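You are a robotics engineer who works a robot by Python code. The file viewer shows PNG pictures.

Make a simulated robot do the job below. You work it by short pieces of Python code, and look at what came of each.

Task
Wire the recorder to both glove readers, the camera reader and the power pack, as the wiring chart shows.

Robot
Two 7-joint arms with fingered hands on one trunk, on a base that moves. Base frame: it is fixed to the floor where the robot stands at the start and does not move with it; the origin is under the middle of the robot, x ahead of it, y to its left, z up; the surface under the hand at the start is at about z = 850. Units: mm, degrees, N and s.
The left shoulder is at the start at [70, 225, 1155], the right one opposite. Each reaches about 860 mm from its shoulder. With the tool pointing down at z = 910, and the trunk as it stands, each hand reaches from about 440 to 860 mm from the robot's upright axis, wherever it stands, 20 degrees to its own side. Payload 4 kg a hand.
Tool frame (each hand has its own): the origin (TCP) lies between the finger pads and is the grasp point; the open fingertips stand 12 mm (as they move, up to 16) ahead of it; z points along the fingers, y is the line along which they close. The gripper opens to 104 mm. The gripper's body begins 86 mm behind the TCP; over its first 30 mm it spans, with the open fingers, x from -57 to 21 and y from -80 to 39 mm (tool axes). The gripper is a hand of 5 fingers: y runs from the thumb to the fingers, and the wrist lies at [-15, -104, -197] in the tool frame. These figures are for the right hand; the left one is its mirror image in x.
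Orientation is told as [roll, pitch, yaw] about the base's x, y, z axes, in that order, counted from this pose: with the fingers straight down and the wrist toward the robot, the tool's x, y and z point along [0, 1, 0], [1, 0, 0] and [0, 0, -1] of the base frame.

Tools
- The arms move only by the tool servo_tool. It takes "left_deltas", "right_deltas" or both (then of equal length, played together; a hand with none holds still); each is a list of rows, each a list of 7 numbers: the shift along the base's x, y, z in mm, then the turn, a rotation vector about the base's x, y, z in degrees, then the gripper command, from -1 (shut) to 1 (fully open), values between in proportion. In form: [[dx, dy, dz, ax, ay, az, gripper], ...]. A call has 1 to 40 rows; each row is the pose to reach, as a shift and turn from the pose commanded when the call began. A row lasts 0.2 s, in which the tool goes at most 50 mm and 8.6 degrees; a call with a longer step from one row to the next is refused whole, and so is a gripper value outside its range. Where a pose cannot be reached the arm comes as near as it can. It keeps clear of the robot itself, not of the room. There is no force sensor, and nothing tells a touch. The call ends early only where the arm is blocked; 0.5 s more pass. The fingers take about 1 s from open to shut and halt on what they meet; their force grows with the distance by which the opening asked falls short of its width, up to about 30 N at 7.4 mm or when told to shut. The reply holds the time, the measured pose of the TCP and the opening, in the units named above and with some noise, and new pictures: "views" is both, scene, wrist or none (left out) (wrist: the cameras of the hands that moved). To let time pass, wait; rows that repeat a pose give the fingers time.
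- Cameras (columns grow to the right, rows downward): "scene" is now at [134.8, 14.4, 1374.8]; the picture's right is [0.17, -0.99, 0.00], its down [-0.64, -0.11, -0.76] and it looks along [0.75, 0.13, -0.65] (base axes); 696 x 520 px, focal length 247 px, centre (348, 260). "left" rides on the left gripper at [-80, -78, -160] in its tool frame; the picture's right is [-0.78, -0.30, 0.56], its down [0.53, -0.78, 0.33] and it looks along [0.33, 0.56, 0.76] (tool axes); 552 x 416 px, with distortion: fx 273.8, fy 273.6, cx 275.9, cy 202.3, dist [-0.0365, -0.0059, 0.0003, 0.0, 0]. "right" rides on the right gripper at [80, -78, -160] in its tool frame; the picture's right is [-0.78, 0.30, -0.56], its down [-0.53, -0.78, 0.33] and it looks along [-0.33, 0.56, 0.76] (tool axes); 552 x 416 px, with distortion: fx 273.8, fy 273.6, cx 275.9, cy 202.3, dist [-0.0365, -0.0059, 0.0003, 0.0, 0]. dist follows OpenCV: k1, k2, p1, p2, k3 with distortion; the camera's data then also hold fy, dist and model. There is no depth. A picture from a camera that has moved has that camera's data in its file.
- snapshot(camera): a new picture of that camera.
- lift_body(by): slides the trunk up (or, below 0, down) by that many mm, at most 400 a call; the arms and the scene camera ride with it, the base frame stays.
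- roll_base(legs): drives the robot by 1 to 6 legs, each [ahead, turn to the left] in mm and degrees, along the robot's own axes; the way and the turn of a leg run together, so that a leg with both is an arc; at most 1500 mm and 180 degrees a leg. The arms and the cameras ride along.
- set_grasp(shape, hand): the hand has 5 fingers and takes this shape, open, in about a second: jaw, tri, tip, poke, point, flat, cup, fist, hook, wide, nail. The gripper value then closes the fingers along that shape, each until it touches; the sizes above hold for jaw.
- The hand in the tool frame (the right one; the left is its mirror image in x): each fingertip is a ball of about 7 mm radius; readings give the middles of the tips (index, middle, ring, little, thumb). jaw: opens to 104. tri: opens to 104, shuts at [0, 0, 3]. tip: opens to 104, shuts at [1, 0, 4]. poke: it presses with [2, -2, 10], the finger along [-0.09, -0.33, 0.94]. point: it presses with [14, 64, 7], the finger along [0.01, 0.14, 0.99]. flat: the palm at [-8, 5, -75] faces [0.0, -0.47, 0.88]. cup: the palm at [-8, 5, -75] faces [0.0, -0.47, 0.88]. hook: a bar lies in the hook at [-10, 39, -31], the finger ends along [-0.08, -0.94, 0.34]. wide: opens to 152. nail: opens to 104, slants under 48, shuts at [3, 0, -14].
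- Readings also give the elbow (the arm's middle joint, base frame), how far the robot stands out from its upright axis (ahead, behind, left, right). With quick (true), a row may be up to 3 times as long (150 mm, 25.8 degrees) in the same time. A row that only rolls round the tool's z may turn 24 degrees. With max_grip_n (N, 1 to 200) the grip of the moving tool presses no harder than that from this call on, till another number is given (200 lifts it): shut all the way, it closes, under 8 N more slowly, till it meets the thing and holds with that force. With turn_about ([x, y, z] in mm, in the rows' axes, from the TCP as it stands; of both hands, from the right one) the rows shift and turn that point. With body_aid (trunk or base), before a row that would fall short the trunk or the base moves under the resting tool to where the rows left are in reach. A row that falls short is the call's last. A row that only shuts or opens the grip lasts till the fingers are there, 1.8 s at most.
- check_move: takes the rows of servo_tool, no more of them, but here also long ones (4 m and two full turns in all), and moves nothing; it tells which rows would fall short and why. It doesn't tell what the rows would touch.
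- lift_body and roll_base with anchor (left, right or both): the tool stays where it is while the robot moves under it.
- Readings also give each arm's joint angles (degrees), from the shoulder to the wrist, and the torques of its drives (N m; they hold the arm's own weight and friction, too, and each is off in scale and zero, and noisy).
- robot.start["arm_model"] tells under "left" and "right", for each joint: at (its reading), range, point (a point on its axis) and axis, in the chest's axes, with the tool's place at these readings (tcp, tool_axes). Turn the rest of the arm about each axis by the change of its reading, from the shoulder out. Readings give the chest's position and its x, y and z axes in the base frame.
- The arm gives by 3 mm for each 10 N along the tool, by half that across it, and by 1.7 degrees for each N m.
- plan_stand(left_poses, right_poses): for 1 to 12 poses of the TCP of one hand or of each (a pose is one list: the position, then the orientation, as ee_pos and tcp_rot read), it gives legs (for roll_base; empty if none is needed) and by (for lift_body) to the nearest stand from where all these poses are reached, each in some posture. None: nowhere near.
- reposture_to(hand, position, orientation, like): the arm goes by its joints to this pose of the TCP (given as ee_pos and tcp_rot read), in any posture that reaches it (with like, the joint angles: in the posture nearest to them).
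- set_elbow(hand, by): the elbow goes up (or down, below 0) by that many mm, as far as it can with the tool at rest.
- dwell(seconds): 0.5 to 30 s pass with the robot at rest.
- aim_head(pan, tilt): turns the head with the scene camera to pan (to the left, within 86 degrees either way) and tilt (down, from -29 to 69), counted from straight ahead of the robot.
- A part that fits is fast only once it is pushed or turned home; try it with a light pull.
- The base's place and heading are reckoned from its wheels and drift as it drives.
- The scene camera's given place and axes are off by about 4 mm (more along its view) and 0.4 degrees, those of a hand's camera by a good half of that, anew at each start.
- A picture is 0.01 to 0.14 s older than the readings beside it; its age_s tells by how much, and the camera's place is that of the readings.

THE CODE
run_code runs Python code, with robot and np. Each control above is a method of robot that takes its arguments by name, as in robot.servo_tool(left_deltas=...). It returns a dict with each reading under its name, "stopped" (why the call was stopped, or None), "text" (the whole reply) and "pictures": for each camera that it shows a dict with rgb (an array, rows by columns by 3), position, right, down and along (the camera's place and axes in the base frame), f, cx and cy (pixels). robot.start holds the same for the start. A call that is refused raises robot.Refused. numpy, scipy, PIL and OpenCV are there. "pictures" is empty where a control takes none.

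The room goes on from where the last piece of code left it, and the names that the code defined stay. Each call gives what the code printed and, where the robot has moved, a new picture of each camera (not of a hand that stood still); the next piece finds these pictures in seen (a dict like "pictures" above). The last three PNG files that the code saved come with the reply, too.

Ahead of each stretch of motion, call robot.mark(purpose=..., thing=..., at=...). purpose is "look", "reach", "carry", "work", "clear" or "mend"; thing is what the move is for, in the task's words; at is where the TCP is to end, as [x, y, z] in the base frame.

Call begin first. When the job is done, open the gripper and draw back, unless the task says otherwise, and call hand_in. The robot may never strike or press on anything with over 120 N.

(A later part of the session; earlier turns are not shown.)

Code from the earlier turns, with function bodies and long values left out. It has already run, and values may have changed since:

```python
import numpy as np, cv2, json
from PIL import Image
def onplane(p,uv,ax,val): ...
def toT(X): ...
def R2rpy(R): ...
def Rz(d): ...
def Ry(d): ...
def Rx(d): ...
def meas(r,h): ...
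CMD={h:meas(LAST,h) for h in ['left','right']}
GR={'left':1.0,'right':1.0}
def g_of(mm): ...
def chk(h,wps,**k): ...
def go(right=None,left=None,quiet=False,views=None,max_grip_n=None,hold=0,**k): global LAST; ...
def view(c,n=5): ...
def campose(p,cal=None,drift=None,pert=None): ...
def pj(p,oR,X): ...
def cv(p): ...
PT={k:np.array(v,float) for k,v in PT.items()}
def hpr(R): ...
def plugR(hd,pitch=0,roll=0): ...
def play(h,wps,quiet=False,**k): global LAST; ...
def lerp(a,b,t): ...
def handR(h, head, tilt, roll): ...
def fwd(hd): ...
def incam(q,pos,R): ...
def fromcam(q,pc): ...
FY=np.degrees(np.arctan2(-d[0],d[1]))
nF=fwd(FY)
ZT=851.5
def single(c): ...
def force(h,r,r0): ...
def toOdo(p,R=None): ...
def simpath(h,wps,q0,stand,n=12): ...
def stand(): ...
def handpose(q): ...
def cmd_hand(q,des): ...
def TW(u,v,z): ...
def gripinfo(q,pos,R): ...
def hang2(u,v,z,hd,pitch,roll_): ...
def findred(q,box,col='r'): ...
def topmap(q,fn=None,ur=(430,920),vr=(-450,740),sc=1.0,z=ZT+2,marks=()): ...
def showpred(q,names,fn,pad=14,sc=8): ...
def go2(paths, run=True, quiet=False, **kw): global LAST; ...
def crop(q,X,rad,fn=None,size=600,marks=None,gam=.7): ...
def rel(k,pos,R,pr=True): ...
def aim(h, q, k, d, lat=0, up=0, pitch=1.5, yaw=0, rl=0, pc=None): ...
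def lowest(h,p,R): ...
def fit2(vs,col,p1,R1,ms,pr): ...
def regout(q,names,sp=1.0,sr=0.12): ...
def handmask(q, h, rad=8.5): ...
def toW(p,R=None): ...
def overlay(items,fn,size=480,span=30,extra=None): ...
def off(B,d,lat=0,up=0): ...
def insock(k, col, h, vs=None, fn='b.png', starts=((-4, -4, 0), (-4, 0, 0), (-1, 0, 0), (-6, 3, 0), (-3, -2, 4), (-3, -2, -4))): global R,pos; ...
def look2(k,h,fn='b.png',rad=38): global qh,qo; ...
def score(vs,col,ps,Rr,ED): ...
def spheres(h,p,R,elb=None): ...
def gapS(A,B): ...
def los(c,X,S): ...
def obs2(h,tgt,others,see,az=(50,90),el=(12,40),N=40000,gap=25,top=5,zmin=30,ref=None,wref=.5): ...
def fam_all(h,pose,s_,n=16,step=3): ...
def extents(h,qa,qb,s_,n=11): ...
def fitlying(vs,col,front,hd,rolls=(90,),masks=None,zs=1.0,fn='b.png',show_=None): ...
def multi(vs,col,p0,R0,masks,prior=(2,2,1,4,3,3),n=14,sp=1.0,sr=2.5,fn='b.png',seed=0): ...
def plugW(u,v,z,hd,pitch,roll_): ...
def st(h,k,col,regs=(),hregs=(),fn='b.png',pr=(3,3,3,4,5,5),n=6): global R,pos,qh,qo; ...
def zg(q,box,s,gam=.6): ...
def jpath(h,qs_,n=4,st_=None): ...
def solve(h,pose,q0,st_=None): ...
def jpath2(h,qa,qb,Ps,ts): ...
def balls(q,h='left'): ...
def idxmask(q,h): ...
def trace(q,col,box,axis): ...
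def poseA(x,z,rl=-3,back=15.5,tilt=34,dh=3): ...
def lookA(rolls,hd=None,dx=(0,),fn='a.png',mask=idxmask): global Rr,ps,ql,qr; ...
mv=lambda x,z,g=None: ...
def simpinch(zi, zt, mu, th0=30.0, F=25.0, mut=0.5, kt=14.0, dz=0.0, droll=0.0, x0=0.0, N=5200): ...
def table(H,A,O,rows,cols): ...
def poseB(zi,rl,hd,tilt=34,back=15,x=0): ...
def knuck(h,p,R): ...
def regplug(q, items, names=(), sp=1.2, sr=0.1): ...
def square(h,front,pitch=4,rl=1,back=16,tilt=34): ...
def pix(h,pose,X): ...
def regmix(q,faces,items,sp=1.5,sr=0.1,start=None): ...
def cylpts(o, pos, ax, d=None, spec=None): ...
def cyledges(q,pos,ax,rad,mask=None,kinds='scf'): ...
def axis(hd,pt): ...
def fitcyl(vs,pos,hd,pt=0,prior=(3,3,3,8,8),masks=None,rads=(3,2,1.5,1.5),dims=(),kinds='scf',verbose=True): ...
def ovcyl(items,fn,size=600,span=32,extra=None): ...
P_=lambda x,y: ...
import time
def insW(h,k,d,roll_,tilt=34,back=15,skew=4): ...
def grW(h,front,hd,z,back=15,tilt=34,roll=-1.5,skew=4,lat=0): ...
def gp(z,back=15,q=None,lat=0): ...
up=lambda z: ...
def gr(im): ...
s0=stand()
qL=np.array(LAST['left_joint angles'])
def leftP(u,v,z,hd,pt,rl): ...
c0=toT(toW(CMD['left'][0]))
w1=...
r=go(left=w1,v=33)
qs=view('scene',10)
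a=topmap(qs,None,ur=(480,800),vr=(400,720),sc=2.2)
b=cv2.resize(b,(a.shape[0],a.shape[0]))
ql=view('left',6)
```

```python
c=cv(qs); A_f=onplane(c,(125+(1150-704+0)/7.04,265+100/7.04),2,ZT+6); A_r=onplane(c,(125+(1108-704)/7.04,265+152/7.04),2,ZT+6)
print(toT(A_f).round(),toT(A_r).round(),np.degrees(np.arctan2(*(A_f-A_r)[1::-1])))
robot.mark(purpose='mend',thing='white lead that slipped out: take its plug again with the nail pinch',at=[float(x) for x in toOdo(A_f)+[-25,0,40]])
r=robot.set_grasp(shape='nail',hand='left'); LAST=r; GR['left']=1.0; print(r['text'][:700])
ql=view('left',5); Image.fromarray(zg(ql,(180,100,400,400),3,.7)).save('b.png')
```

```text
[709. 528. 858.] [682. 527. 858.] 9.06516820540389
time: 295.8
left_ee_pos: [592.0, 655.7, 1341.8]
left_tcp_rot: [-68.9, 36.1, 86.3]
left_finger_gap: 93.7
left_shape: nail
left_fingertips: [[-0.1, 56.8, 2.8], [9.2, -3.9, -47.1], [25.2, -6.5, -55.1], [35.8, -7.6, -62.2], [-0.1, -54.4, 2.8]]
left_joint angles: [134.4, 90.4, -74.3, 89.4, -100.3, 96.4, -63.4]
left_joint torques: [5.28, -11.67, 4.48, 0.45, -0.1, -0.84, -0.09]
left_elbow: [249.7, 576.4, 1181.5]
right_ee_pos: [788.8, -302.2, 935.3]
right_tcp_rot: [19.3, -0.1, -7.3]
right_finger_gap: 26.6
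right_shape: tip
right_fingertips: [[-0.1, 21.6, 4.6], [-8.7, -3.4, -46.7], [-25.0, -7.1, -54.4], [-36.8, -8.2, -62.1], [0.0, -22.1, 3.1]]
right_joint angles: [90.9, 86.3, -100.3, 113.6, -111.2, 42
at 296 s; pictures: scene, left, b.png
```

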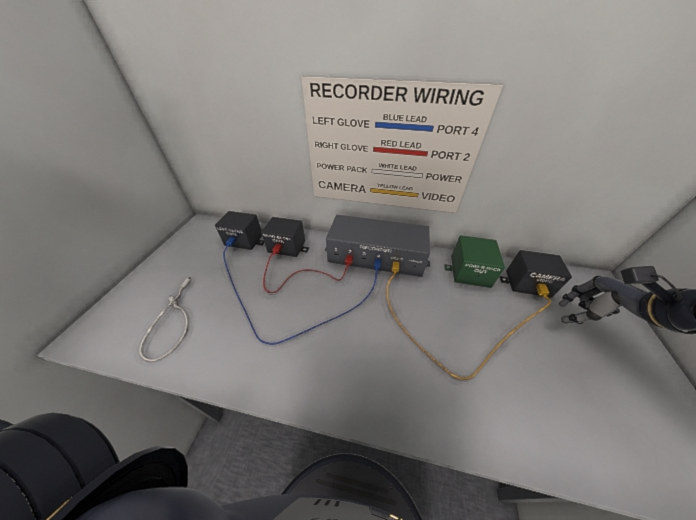

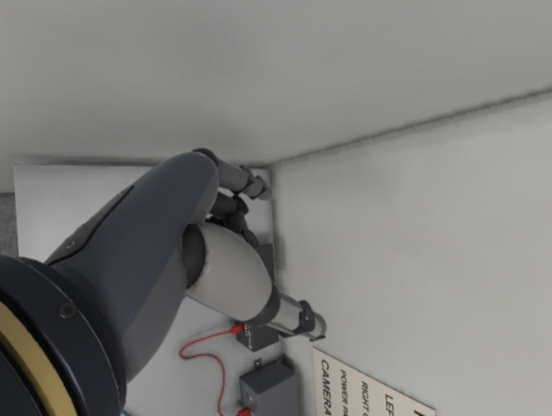

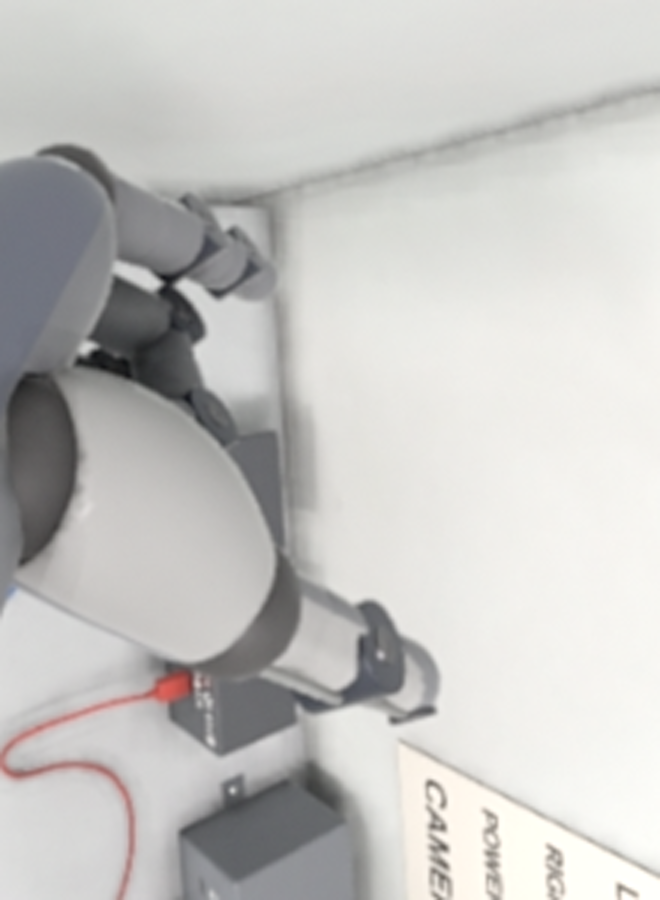

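```python
ql=view('left',14); bl=balls(ql)
Image.fromarray(np.hstack([crop(ql,bl[1],24,marks=bl,gam=.6,size=700),crop(ql,bl[0],24,marks=bl,gam=.6,size=700)])).save('b.png')
```

```text
at 296 s; pictures: b.png
```

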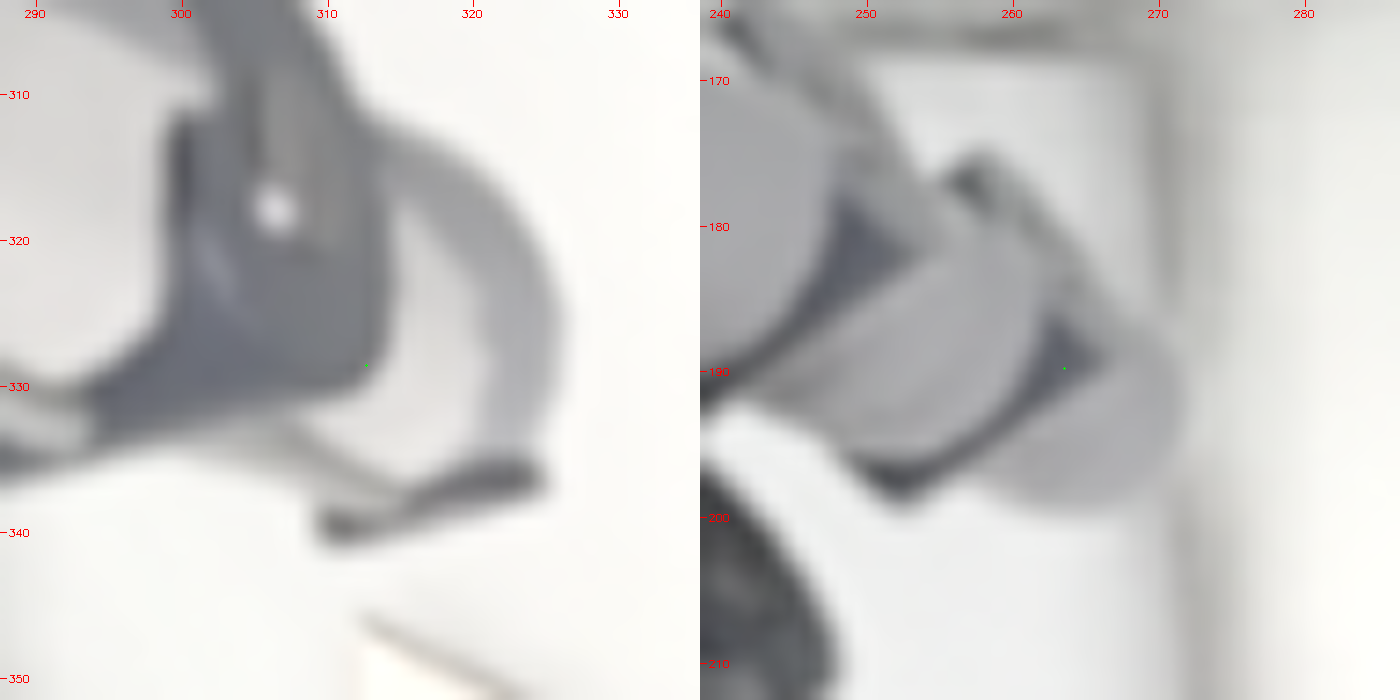

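```python
s0=stand(); qL=np.array(LAST['left_joint angles'])
NB=np.array([3.,0,-14.])
def nailW(h,front,hd,z,back=16,tilt=15,roll=0,skew=0,lat=0,nb=None):
    sg=1 if h=='right' else -1; R=handR(h,hd-sg*skew,tilt,roll); f=fwd(hd); l=np.array([-f[1],f[0],0])
    return np.r_[front[:2],ZT+z]-f*back+l*lat-R@((NB if nb is None else nb)*[sg,1,1]),R
for tl in (10,15,22):
    P=toOdo(*nailW('left',A_f,10,8,tilt=tl)); print('tilt',tl,P[0].round(),np.round(R2rpy(P[1])),knuck('left',*P)); fam_all('left',P,s0,n=10,step=3)
def insN(h,k,d,roll_,tilt=15,back=16):
    sg=1 if h=='right' else -1; R=Rz(FY)@Rx(sg*roll_)@handR(h,0,tilt,0)
    return toOdo(PT[k]+nF*(d-back)-R@(NB*[sg,1,1]),R)
for rl in (50,65):
    P=insN('left','PP',0,rl); print('ins',rl,knuck('left',*P)); fam_all('left',P,s0,n=8,step=3)
```

```text
tilt 10 [631. 602. 845.] [-10.   0. 100.] [[685, 557, 55], [667, 556, 55], [649, 554, 53], [634, 550, 52]]
  family
      [  19.   13.   27.  104.  -27. -100.   56.] [421. 299. 868.] 107
      [ 31.  -4.  45. 104. -44. -86.  38.] [486. 205. 890.] 107
      [   9.   42.    6.  104.    5. -106.   89.] [358. 438. 928.] 107
      [ 17.  69. -24. 104.  32. -97. 117.] [ 353.  520. 1050.] 107
      [ 51.  78. -68. 104.  42. -89. 128.] [ 369.  535. 1117.] 107
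      [  90.   78. -113.  104.   48.  -83.  134.] [ 384.  535. 1157.] 107
      [ 117.   72. -147.  104.   53.  -75.  140.] [ 405.  527. 1200.] 107
      [ 117.   72. -147.  104.   53.  -75.  140.] [ 405.  527. 1200.] 107
  family
      [ -66.  106.   37.  104. -128.   77.  -41.] [ 401.  529. 1192.] 107
      [ -49.  124.    6.  104. -117.   60.  -30.] [ 455.  488. 1271.] 107
      [ -51.  147.  -12.  104. -108.   37.  -17.] [ 526.  402. 1321.] 107
  family
      [ 21.   9.  31. 104. -31. -97.  52.] [434. 277. 868.] 107
      [ 43. -14.  59. 104. -54. -74.  27.] [533. 155. 935.] 107
      [ 74. -21.  95. 104. -69. -46.  10.] [ 607.  120. 1075.] 107
      [103. -10. 128. 104. -76. -15.  -9.] [ 626.  179. 1224.] 107
      [111.  -1. 139. 104. -46.  -3. -48.] [ 616.  225. 1272.] 107
      [113.   1. 141. 104.  -5.  -2. -91.] [ 613.  234. 1279.] 107
      [ 114.    2.  143.  104.   37.   -3. -134.] [ 610.  242. 1284.] 107
      [ 117.    6.  147.  104.   71.   -8. -172.] [ 601.  266. 1299.] 107
      [ 117.    6.  147.  104.   71.   -8. -172.] [ 601.  266. 1299.] 107
  family
      [ 113.    1.  142.  104. -164.    2.   68.] [ 611.  237. 1281.] 107
      [ 115.    3.  143.  104. -132.    3.   34.] [ 608.  245. 1287.] 107
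      [ 117.    7.  147.  104. -109.    8.    8.] [ 600.  266. 1299.] 107
tilt 15 [632. 602. 845.] [-15.   0. 100.] [[680, 556, 55], [662, 556, 53], [645, 554, 49], [629, 550, 47]]
  family
      [ 20.   7.  33. 107. -29. -93.  53.] [427. 265. 863.] 107
      [  10.   26.   19.  107.  -11. -101.   75.] [370. 366. 879.] 107
      [   5.   47.    4.  107.    9. -101.   97.] [338. 457. 942.] 107
      [ 15.  73. -27. 107.  32. -91. 124.] [ 343.  528. 1070.] 107
      [ 51.  81. -71. 107.  40. -84. 133.] [ 360.  538. 1125.] 107
      [  91.   80. -116.  107.   44.  -80.  139.] [ 373.  537. 1157.] 107
      [ 116.   76. -145.  107.   47.  -75.  144.] [ 389.  533. 1190.] 107
  family
      [   4.   54.   -1.  107. -164.   99.  -75.] [334. 482. 973.] 107
      [  17.   74.  -30.  107. -147.   90.  -55.] [ 345.  530. 1075.] 107
      [  54.   81.  -74.  107. -140.   84.  -46.] [ 360.  538. 1127.] 107
      [  93.   80. -118.  107. -136.   79.  -41.] [ 374.  537. 1160.] 107
      [ 117.   75. -147.  107. -132.   74.  -36.] [ 391.  532. 1193.] 107
  family
      [  20.    6.   34.  107.  150.   93. -128.] [429. 262. 863.] 107
      [  27.   -3.   42.  107.  142.   86. -137.] [464. 215. 876.] 107
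      [  54.  -20.   74.  107.  126.   62. -161.] [564. 125. 983.] 107
      [  70.  -21.   92.  107.  121.   48. -172.] [ 599.  116. 1056.] 107
  family
      [-66. 104.  37. 107.  47. -75. 143.] [ 387.  533. 1186.] 107
      [-48. 122.   5. 107.  56. -59. 157.] [ 444.  495. 1268.] 107
      [-50. 143. -11. 107.  61. -40. 172.] [ 512.  420. 1318.] 107
tilt 22 [634. 603. 845.] [-22.   0. 100.] [[674, 556, 53], [656, 556, 49], [639, 553, 43], [623, 549, 39]]
  family
      [ 16.   6.  34. 110. -24. -88.  57.] [407. 262. 854.] 107
      [  5.  26.  20. 110.  -8. -95.  80.] [345. 368. 875.] 107
      [ 41. -16.  63. 110. -41. -69.  27.] [520. 142. 926.] 107
      [ -2.  59.  -1. 110.  18. -92. 116.] [313. 498. 995.] 107
      [ 19.  80. -38. 110.  32. -82. 137.] [ 337.  538. 1105.] 107
      [ 59.  83. -83. 110.  35. -78. 142.] [ 349.  541. 1137.] 107
      [  99.   82. -127.  110.   37.  -75.  147.] [ 362.  540. 1163.] 107
      [ 117.   79. -147.  110.   39.  -72.  150.] [ 373.  537. 1183.] 107
  family
      [ -50.  142.  -13.  110.   47.  -41. -172.] [ 508.  425. 1315.] 107
      [ -51.  146.  -15.  110.   46.  -38. -167.] [ 522.  408. 1319.] 107
ins 50 [[832, -178, 44], [813, -179, 42], [796, -183, 40], [780, -186, 41]]
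  family
      [  68.  -23.  -61.   40. -134.   79.  -25.] [ 584.   72. 1064.] 107
      [  81.  -20.  -93.   39. -100.   67.  -19.] [ 603.   85. 1118.] 107
      [  91.  -23. -117.   39.  -72.   57.  -20.] [ 602.   74. 1162.] 107
  family
      [ 68. -23. -61.  40.  45. -79. 155.] [ 584.   72. 1063.] 107
      [ 80. -20. -91.  39.  78. -68. 161.] [ 603.   85. 1114.] 107
      [  92.  -23. -119.   40.  111.  -57.  160.] [ 602.   73. 1165.] 107
      [  92.  -23. -119.   40.  111.  -57.  160.] [ 602.   73. 1165.] 107
ins 65 [[832, -177, 27], [813, -178, 25], [796, -182, 25], [780, -185, 27]]
  family
      [  52.  -23.  -35.   53. -154.   79.  -35.] [550.  78. 992.] 107
      [  63.  -13.  -62.   53. -127.   69.  -23.] [ 591.  124. 1030.] 107
      [ 82. -10. -99.  53. -90.  50. -16.] [ 621.  139. 1118.] 107
      [  98.  -18. -131.   53.  -47.   33.  -25.] [ 613.  104. 1194.] 107
      [ 101.  -21. -140.   53.  -32.   30.  -32.] [ 605.   89. 1209.] 107
  family
      [ 52. -23. -35.  53.  26. -79. 145.] [550.  78. 992.] 107
      [ 65. -13. -66.  53.  57. -67. 158.] [ 595.  128. 1037.] 107
      [  84.  -11. -103.   53.   94.  -48.  164.] [ 622.  138. 1127.] 107
      [  99.  -18. -134.   53.  137.  -32.  153.] [ 611.  100. 1198.] 107
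      [ 102.  -22. -142.   53.  153.  -30.  145.] [ 603.   84. 1212.] 107
at 296 s; pictures: none, as the robot has not moved
```

```python
HOV=toOdo(*nailW('left',A_f,10,45,back=22))+(g_of(22),)
st_=CMD['left']+(None,)
m1=lerp(st_,HOV,.5); m1=(m1[0]+[0,0,10],m1[1],g_of(40)); m2=lerp(st_,HOV,.88); m2=(m2[0],lerp(st_,HOV,.95)[1],g_of(22))
simpath('left',[m1,m2,HOV],qL,s0)
robot.mark(purpose='mend',thing='white lead that slipped out: take its plug again with the nail pinch',at=[float(x) for x in HOV[0]])
r=go(left=[m1,m2,HOV],v=42); print(r['left_fingertips'])
time.sleep(.5); ql=view('left',10); qs=view('scene',6); bl=balls(ql)
Image.fromarray(np.hstack([crop(ql,bl.mean(0),48,marks=np.vstack([bl,A_f,A_r]),gam=.6,size=900),cv2.resize(zg(qs,(140,220,220,340),7,.7),(600,900))])).save('b.png')
```

```text
q [ 119.  100.  -91.  111. -112.   91.  -64.] err 0.0 elbow [ 266.  542. 1146.] v range 542.0 545.0 cam 107
  q [ 102.   88. -110.  113. -131.   88.  -52.] err 0.0 elbow [ 328.  544. 1164.] v range 542.0 545.0 cam 107
  q [  96.   83. -114.  110. -135.   84.  -46.] err 0.0 elbow [ 356.  541. 1163.] v range 541.0 544.0 cam 107
left t 299.0 pos [625.8 601.2 882.4] err [-0.2 -0.1  0.2] [ 0.04 -0.2   0.14] gap 22.5 q [  88   84 -107  111 -135   85  -45] elb [ 295  576 1163]
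[[-3.0, 18.5, -14.0], [9.2, -3.9, -47.1], [25.2, -8.1, -55.4], [36.2, -8.0, -61.3], [-3.3, -18.9, -15.0]]
at 299 s; pictures: scene, left, b.png
```

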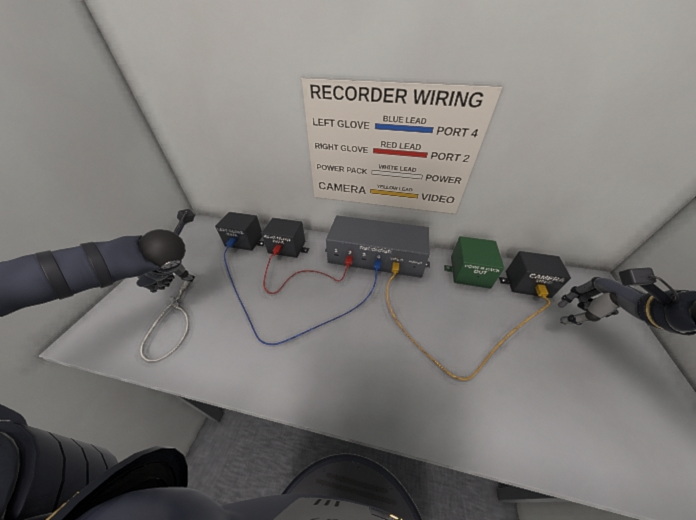

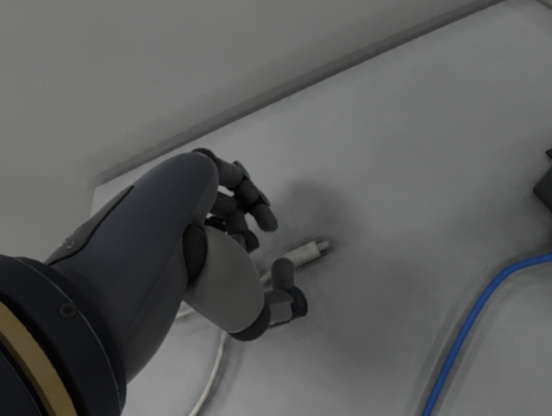

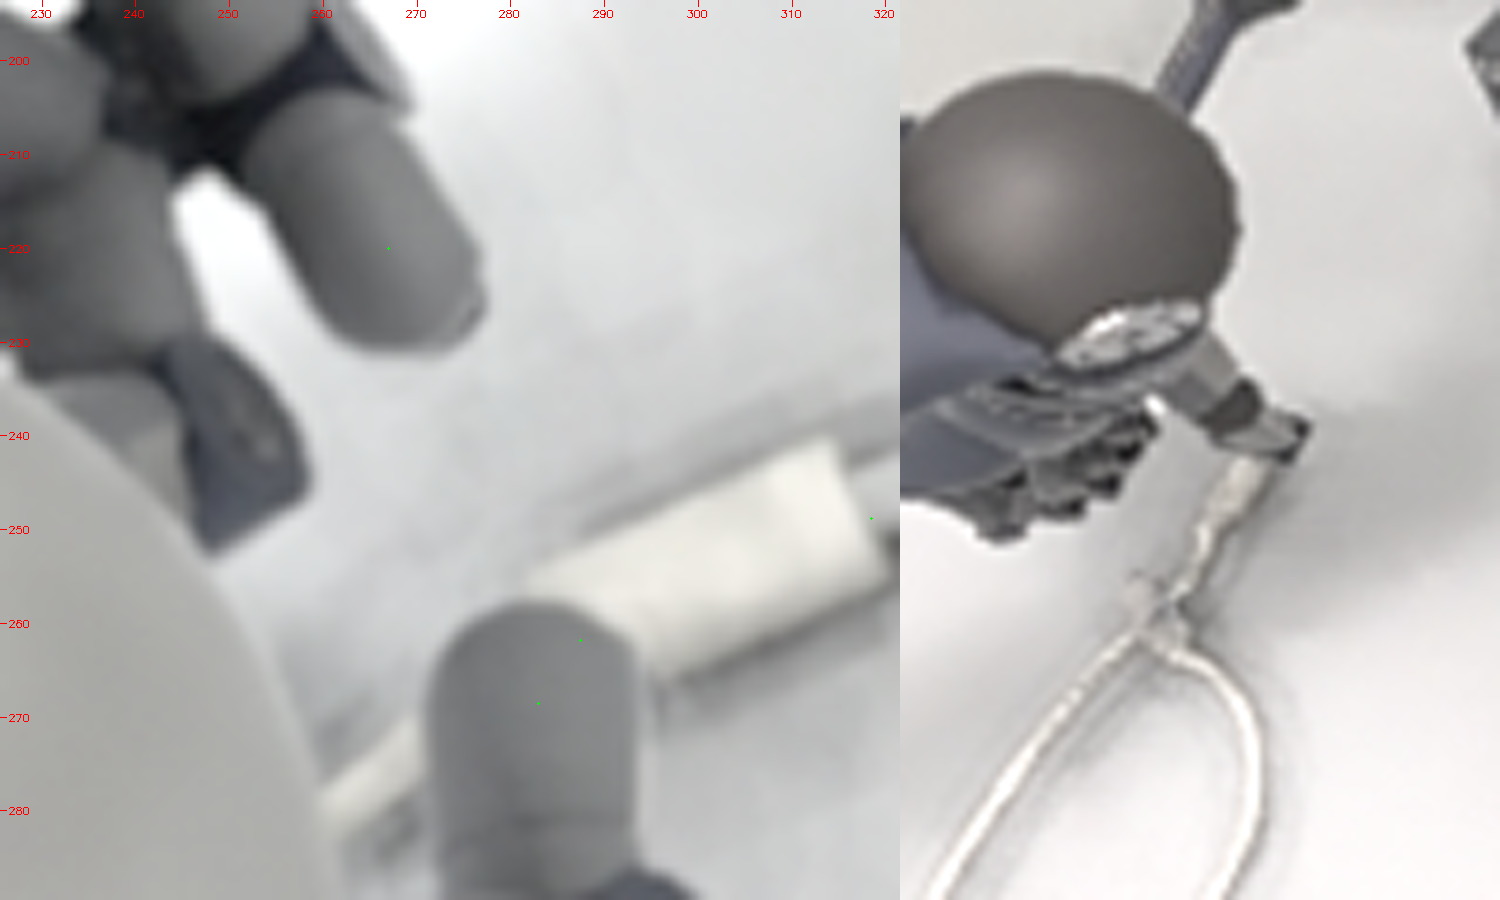

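```python
QH=ql
def tipmask(q,h,rad=8.5):
    m=np.zeros(q['rgb'].shape[:2],np.uint8); oR=campose(q); hp=handpose(q); tp=np.array(q['rd'][h+'_fingertips'])
    for t,sg in ((tp[0],1),(tp[4],-1)):
        for d in ([0,0,0],[0,sg*7,-3],[0,sg*14,-6],[0,sg*20,-12]):
            X=hp[0]+hp[1]@(t+d); u=pj(q,oR,X)[0]; cv2.circle(m,(int(u[0]+.5),int(u[1]+.5)),int(rad*q['f']/((X-oR[0])@oR[1][:,2])+.5),1,-1)
    return m
mk=tipmask(ql,'left',7.5); F=onplane(cv(ql),(317.5,248.5),2,ZT+6)
p1,h1,t1,E1,sc=fitcyl([ql],F,13,0,prior=(3,3,.05,8,.05),masks=[mk],rads=(3,2,1.5,1))
p1b,h1b,t1b,E1b,sc=fitcyl([ql],p1,h1,0,prior=(3,3,.5,8,6),masks=[mk],rads=(2,1.5,1))
ovcyl([(ql,p1,h1,t1,E1[0]),(ql,p1b,h1b,t1b,E1b[0])],'a.png',span=26,size=700); print(handpose(ql)[0].round(1),toW(*CMD['left'])[0].round(1),balls(ql)[:,2]-ZT)
```

```text
cyl [708.1 529.6 857.5] [10.5  0. ] [41] score 34
cyl [708.  529.6 857.6] [11.1  1.6] [41] score 35
[628.3 595.7 883.7] [628.6 595.7 882.2] [46.486 47.582]
at 299 s; pictures: a.png
```

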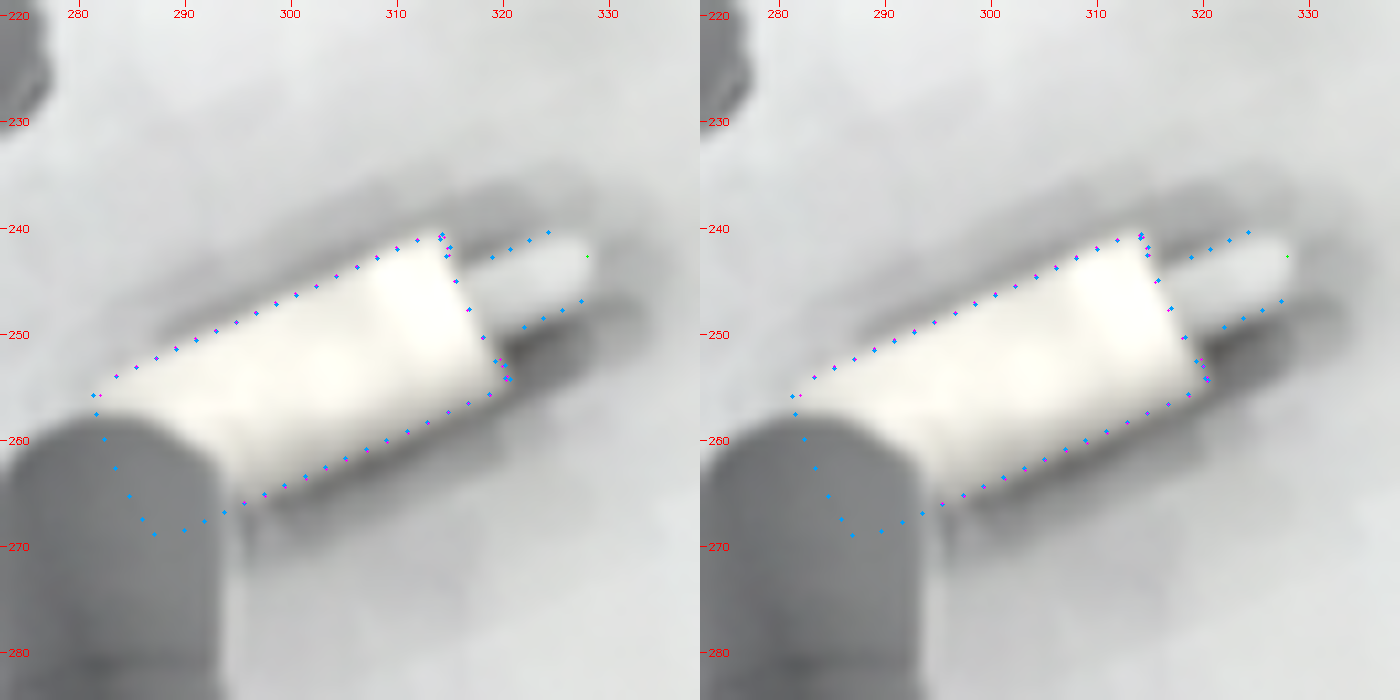

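```python
W1=p1.copy(); H1=10.8; NB=np.array([3.1,0,-14.5])
def gp(z,back=16,q=None,lat=0): return cmd_hand(q or QH,nailW('left',W1,H1,z,back=back,tilt=15,lat=lat))+(None,)
G0=gp(5.5); r0=LAST
robot.mark(purpose='mend',thing='white lead that slipped out: take its plug again with the nail pinch',at=[float(x) for x in G0[0]])
r=play('left',[gp(39,20),gp(26,17.5),gp(15,16),gp(8.5),G0]); print(force('left',r,r0))
time.sleep(.4); ql=view('left',6); mk=tipmask(ql,'left',7.5)
p1,h1,t1,E1,sc=fitcyl([ql],W1,H1,0,prior=(3,3,.05,8,.05),masks=[mk]); gripinfo(ql,p1,plugR(h1,t1,0)); print(balls(ql)[:,2]-ZT, 'raw',(np.array(r['left_fingertips'])[[0,4]]@meas(r,'left')[1].T+meas(r,'left')[0])[:,2]-ZT)
ovcyl([(ql,p1,h1,t1,E1[0])],'a.png',span=34,size=800,extra=balls(ql))
```

```text
left t 300.4 pos [630.7 603.5 841.8] err [-0.8 -0.   1.1] [ 0.03 -0.06 -0.05] gap 22.5 q [  84   80 -108  106 -137   80  -41] elb [ 316  574 1150] tips [-3.0, 18.5, -14.0] [-3.2, -18.4, -16.6] tq [8.09, 1.61, 5.13, 0.2, -0.18, 0.39, -0.14]
[-0.4  1.  -4.6]
cyl [707.1 528.4 857.5] [10.8  0. ] [45] score 22
hand [632.9 597.8 842.6] index, thumb in the plug frame [[-15.8, 19.7, -0.5], [-16.4, -17.2, 2.0]]
[5.478 7.96 ] raw [4.633 7.133]
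at 300 s; pictures: scene, left, a.png
```

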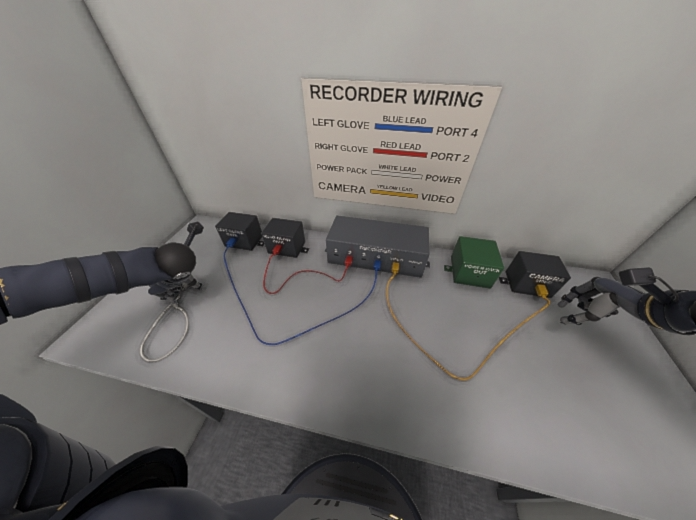

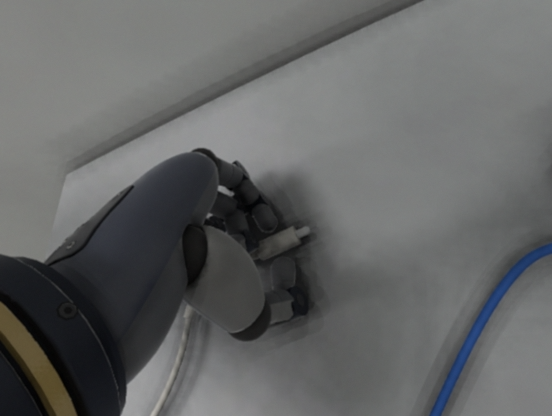

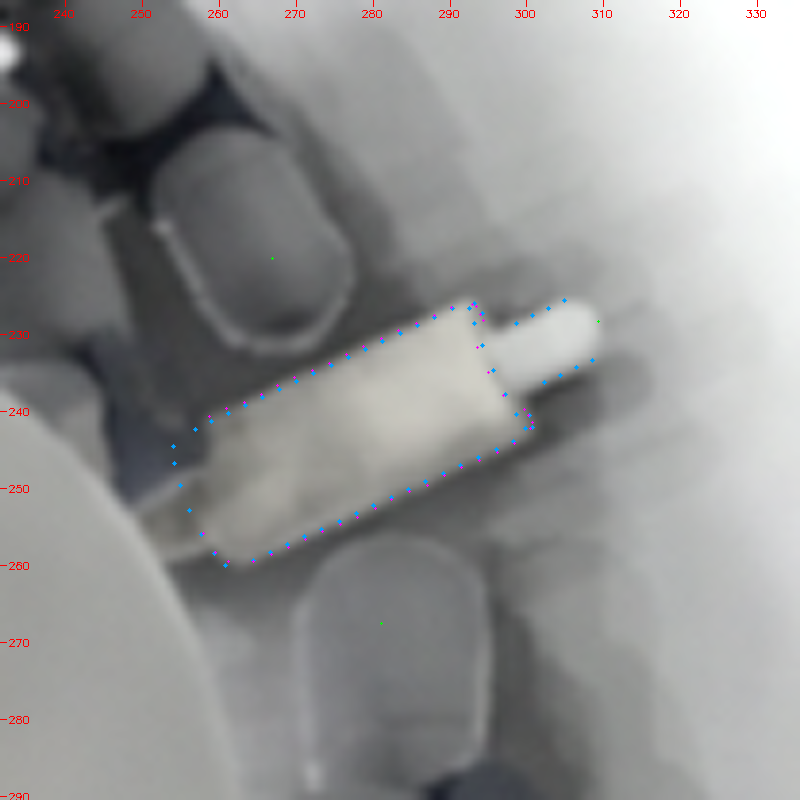

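```python
r=play('left',[(G0[0],G0[1],-1.0)],max_grip_n=8); print(force('left',r,r0))
time.sleep(.4); ql=view('left',6); mk=tipmask(ql,'left',7)
best=max((fitcyl([ql],p1+np.array([-np.sin(np.radians(h1)),np.cos(np.radians(h1)),0])*d,h1,0,prior=(3,3,.05,8,.05),masks=[mk],verbose=False) for d in (-2,0,2)),key=lambda x:x[4]); p1,h1,t1,E1,sc=best; print(toT(p1).round(1),h1,sc)
gripinfo(ql,p1,plugR(h1,t1,0)); tp=np.array(r['left_fingertips']); print('d',np.linalg.norm(tp[0]-tp[4]).round(1),balls(ql)[:,2]-ZT)
ovcyl([(ql,p1,h1,t1,E1[0])],'a.png',span=30,size=800,extra=balls(ql))
```

```text
left t 301.3 pos [631.1 603.2 842.5] err [-0.4 -0.3  1.8] [ 0.03 -0.06 -0.05] gap 9.6 q [  84   80 -108  106 -137   80  -41] elb [ 315  573 1153] tips [-3.8, 9.7, -13.1] [-3.4, -13.0, -15.7] tq [7.89, 0.76, 5.21, 0.07, -0.22, 0.17, -0.1]
[ 1.   1.1 -5.8]
[707.6 526.4 857.5] 8.113744721295106 19.349875549238053
hand [632.5 598.  843.2] index, thumb in the plug frame [[-16.1, 12.4, -0.6], [-16.2, -10.3, 1.7]]
d 22.9 [5.361 7.704]
at 301 s; pictures: scene, left, a.png
```

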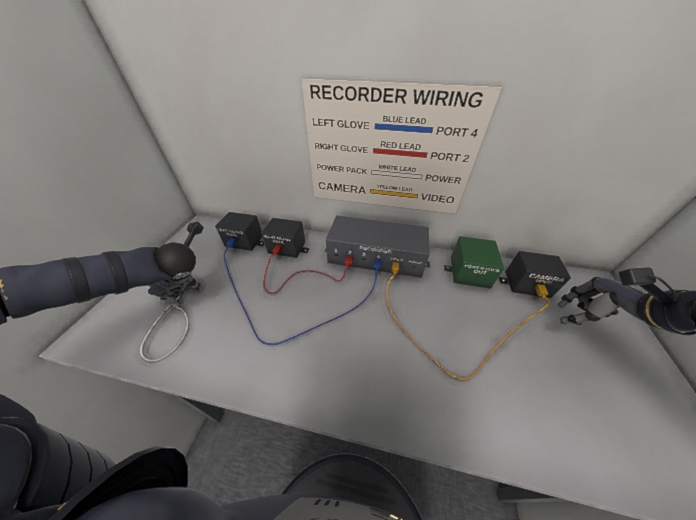

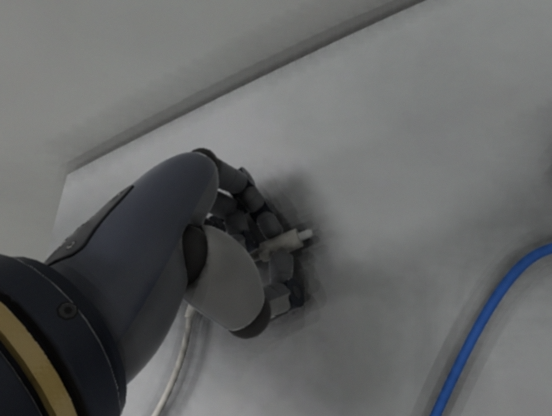

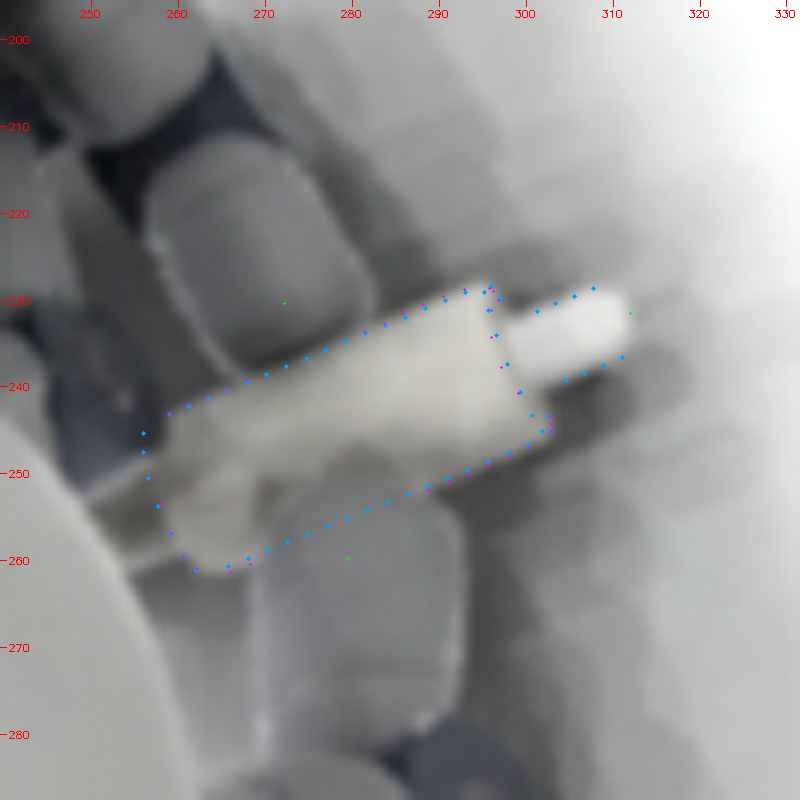

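```python
QG=ql; PG=(p1.copy(),h1,t1); HELD=incam(QG,PG[0],plugR(PG[1],0,0))
robot.mark(purpose='carry',thing='white lead to the power pack',at=[float(x) for x in G0[0]+[0,0,36]])
up=lambda z:(G0[0]+np.array([0,0,z]),G0[1],None)
r=play('left',[up(5),up(12),up(20),up(28),up(36)]); print(force('left',r,r0))
def held(h,fn='a.png',prior=(1.5,1.5,.7,8,5)):
    time.sleep(.4); q=view(h,6); mk=tipmask(q,h,7); ps,Rr=fromcam(q,HELD); a_=hpr(Rr)
    p1,h1,t1,E1,sc=fitcyl([q],ps,a_[0],a_[1],prior=prior,masks=[mk],rads=(3,2,1.5,1)); gripinfo(q,p1,plugR(h1,t1,0)); tp=np.array(q['rd'][h+'_fingertips']); print('d',np.linalg.norm(tp[0]-tp[4]).round(1))
    ovcyl([(QG,*PG),(q,p1,h1,t1,E1[0])],fn,span=28,size=700,extra=balls(q,h)); return q,p1,h1,t1
ql,p1,h1,t1=held('left')
```

```text
left t 302.8 pos [630.6 602.8 876.7] err [-0.9 -0.7  0. ] [ 0.01  0.04 -0.15] gap 7.2 q [  87   82 -106  109 -135   84  -45] elb [ 307  573 1161] tips [-2.8, 9.9, -13.1] [-3.6, -13.3, -15.1] tq [9.54, 0.52, 6.94, 0.12, -0.73, 0.41, -0.01]
[ 0.5  0.8 -0.4]
cyl [708.9 525.8 890.7] [ 8.4 -2.2] [17] score 12
hand [633.5 597.2 876.5] index, thumb in the plug frame [[-17.4, 12.6, -0.2], [-16.2, -10.6, 1.9]]
d 23.3
at 303 s; pictures: scene, left, a.png
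```

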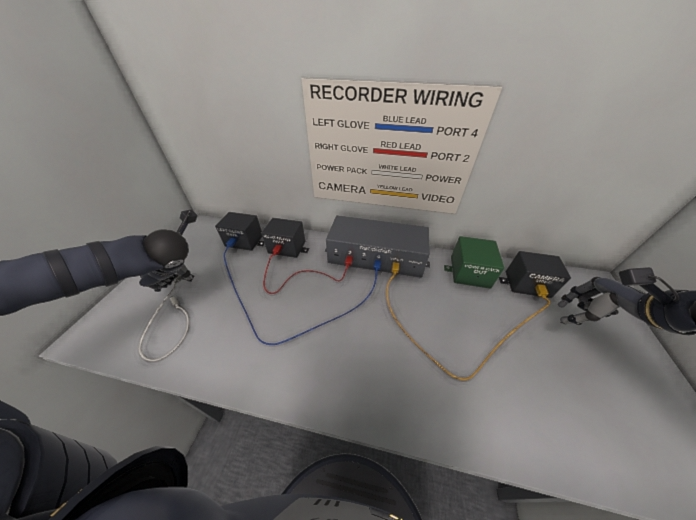

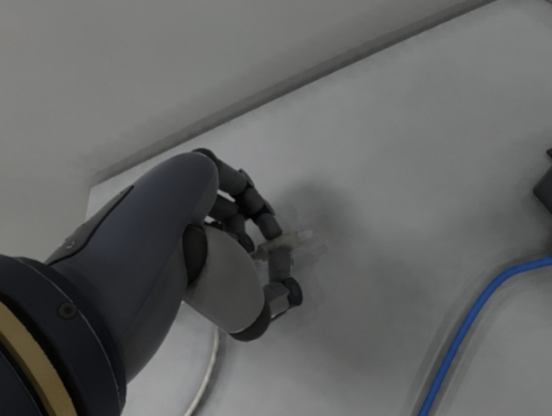

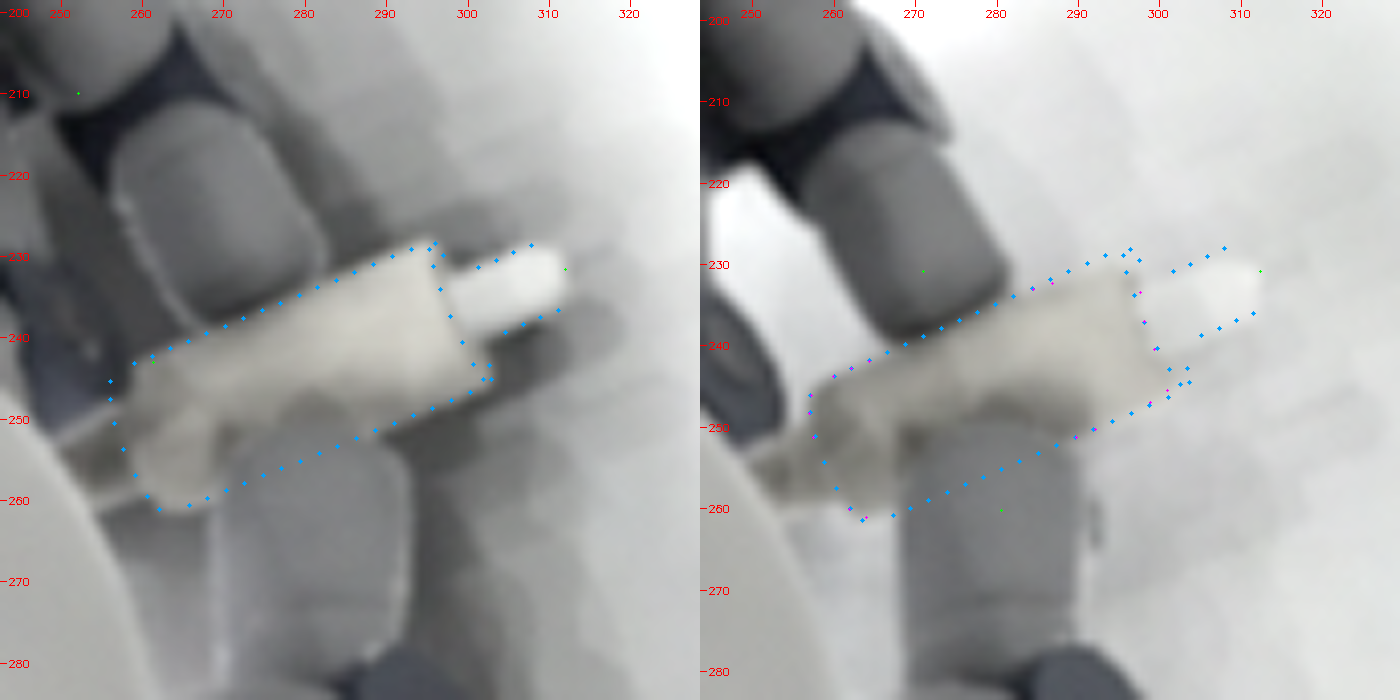

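```python
r=play('left',[up(44),up(56),up(70),up(82),up(90)],max_grip_n=18); print(force('left',r,r0))
ql,p1,h1,t1=held('left')
```

```text
left t 304.3 pos [630.1 602.9 930.6] err [-1.4 -0.6 -0.1] [ 0.01  0.04 -0.05] gap 6.0 q [  91   84 -100  111 -132   91  -51] elb [ 292  577 1164] tips [-3.9, 8.7, -13.7] [-3.2, -13.2, -16.3] tq [9.16, -1.09, 6.97, -0.39, -0.76, 0.24, -0.04]
[ 1.7  0.9 -1.5]
cyl [707.8 527.4 942.2] [10.7  5.2] [27] score 20
hand [632.9 597.9 931.6] index, thumb in the plug frame [[-15.7, 11.1, 2.2], [-17.2, -10.8, 4.4]]
d 22.1
at 304 s; pictures: scene, left, a.png
```

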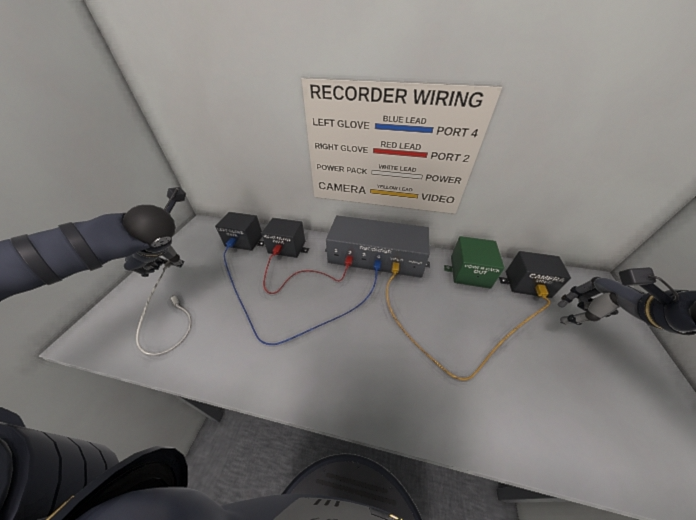

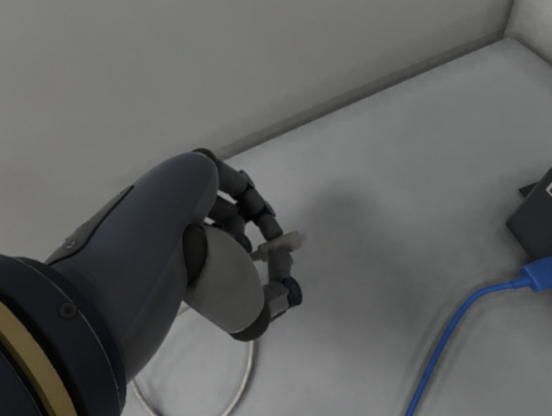

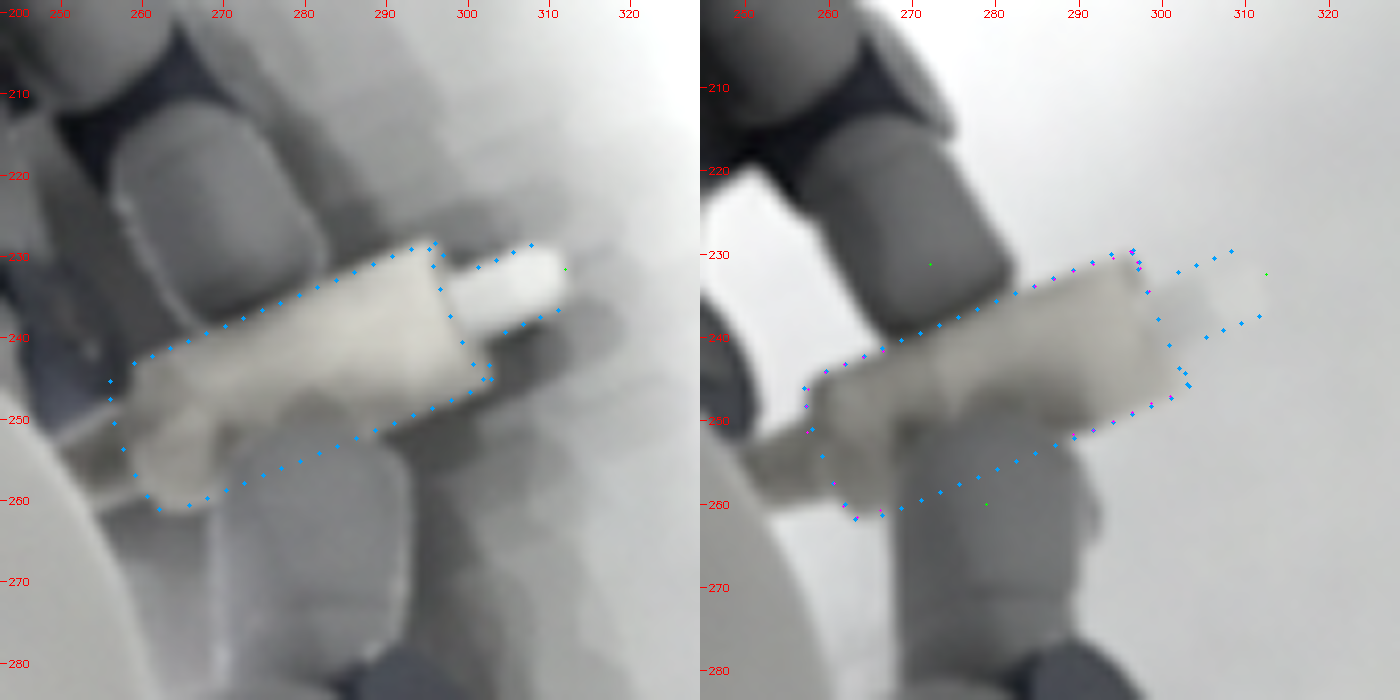

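```python
s0=stand(); qL=np.array(LAST['left_joint angles'])
def leftN(u,v,z,hd,pt,rl):
    R=Rz(hd)@Ry(pt)@Rx(-rl)@handR('left',0,15,0); return toOdo(TW(u,v,z)-R@(NB*[-1,1,1]),R)+(None,)
w1=[leftN(688,526,1000,10,-5,4),leftN(675,522,1150,7,-24,22),leftN(665,518,1280,3,-40,36),leftN(665,515,1345,2,-45,40)]
w2=[leftN(675,300,1350,-12,-42,52),leftN(690,70,1350,-22,-38,62)]
q_=simpath('left',w1+w2,qL,s0)
for w in w1+w2:
    S=spheres('left',*toW(w[0],w[1])); T=np.array([toT(s[:3]) for s in S]); print('vmax',(T[:,1]+S[:,3]).max().round(),'zmax',(T[:,2]+S[:,3]).max().round(),'head',(np.linalg.norm(T-[300,-5,1380],axis=1)-S[:,3]).min().round())
rr_=chk('left',w1+w2,v=36)
```

```text
q [  96.   89.  -95.  115. -128.   92.  -55.] err 0.0 elbow [ 323.  546. 1170.] v range 543.0 546.0 cam 107
  q [ 110.  100.  -81.  113. -106.   86.  -68.] err 0.0 elbow [ 264.  544. 1160.] v range 544.0 547.0 cam 107
  q [120.  97. -72. 100. -87.  85. -80.] err 0.2 elbow [ 275.  545. 1163.] v range 544.0 545.0 cam 107
  q [124.  91. -68.  92. -84.  89. -82.] err 0.1 elbow [ 305.  546. 1183.] v range 546.0 546.0 cam 107
  q [122.  81. -69. 106. -66.  82. -66.] err 0.0 elbow [ 357.  539. 1214.] v range 539.0 546.0 cam 107
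  q [119.  54. -72. 109. -65.  67. -49.] err 0.0 elbow [ 481.  473. 1277.] v range 473.0 537.0 cam 107
vmax 573.0 zmax 1224.0 head 523.0
vmax 586.0 zmax 1357.0 head 499.0
vmax 600.0 zmax 1460.0 head 528.0
vmax 611.0 zmax 1515.0 head 543.0
vmax 473.0 zmax 1516.0 head 438.0
vmax 286.0 zmax 1508.0 head 337.0
26 rows: every row is in reach
left fingertips at the last pose, as now bent (base frame): [[684.0, 148.0, 1344.0], [661.0, 189.0, 1352.0], [647.0, 196.0, 1344.0], [637.0, 201.0, 1338.0], [668.0, 146.0, 1359.0]]
at 304 s; pictures: scene
```

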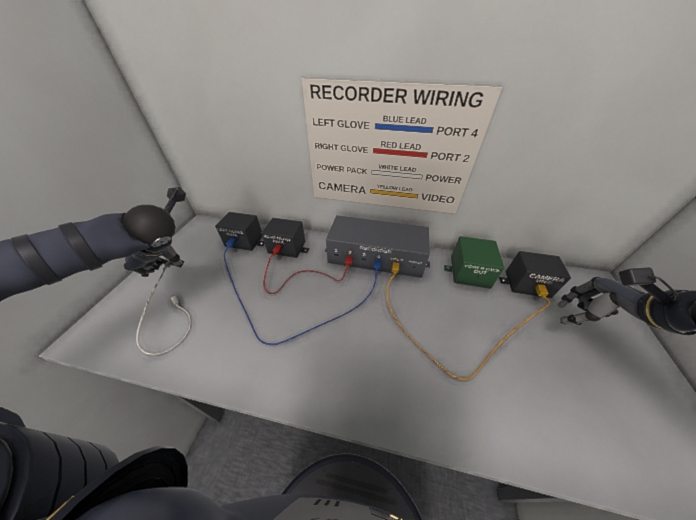

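```python
robot.mark(purpose='carry',thing='white lead to the power pack',at=[float(x) for x in w1[-1][0]])
r=go(left=w1,v=28); tp=np.array(r['left_fingertips']); print(tp[0],tp[4],np.linalg.norm(tp[0]-tp[4]).round(1),r['stands out'])
qs=single('scene'); ql=view('left',3)
Image.fromarray(np.hstack([zg(qs,(0,50,260,400),2,.8)[:700],cv2.resize(zg(ql,(240,205,330,280),8,.8),(840,700))])).save('a.png')
```

```text
left t 308.1 pos [ 612.1  578.7 1335.6] err [-1.8  0.7 -1.9] [0.27 0.   0.06] gap 6.0 q [120  91 -64  92 -84  90 -82] elb [ 249  573 1179]
[ -3.9   8.7 -13.7] [ -3.2 -13.2 -16.3] 22.1 [558.0, 270.0, 621.0, 618.0]
at 308 s; pictures: scene, left, a.png
```

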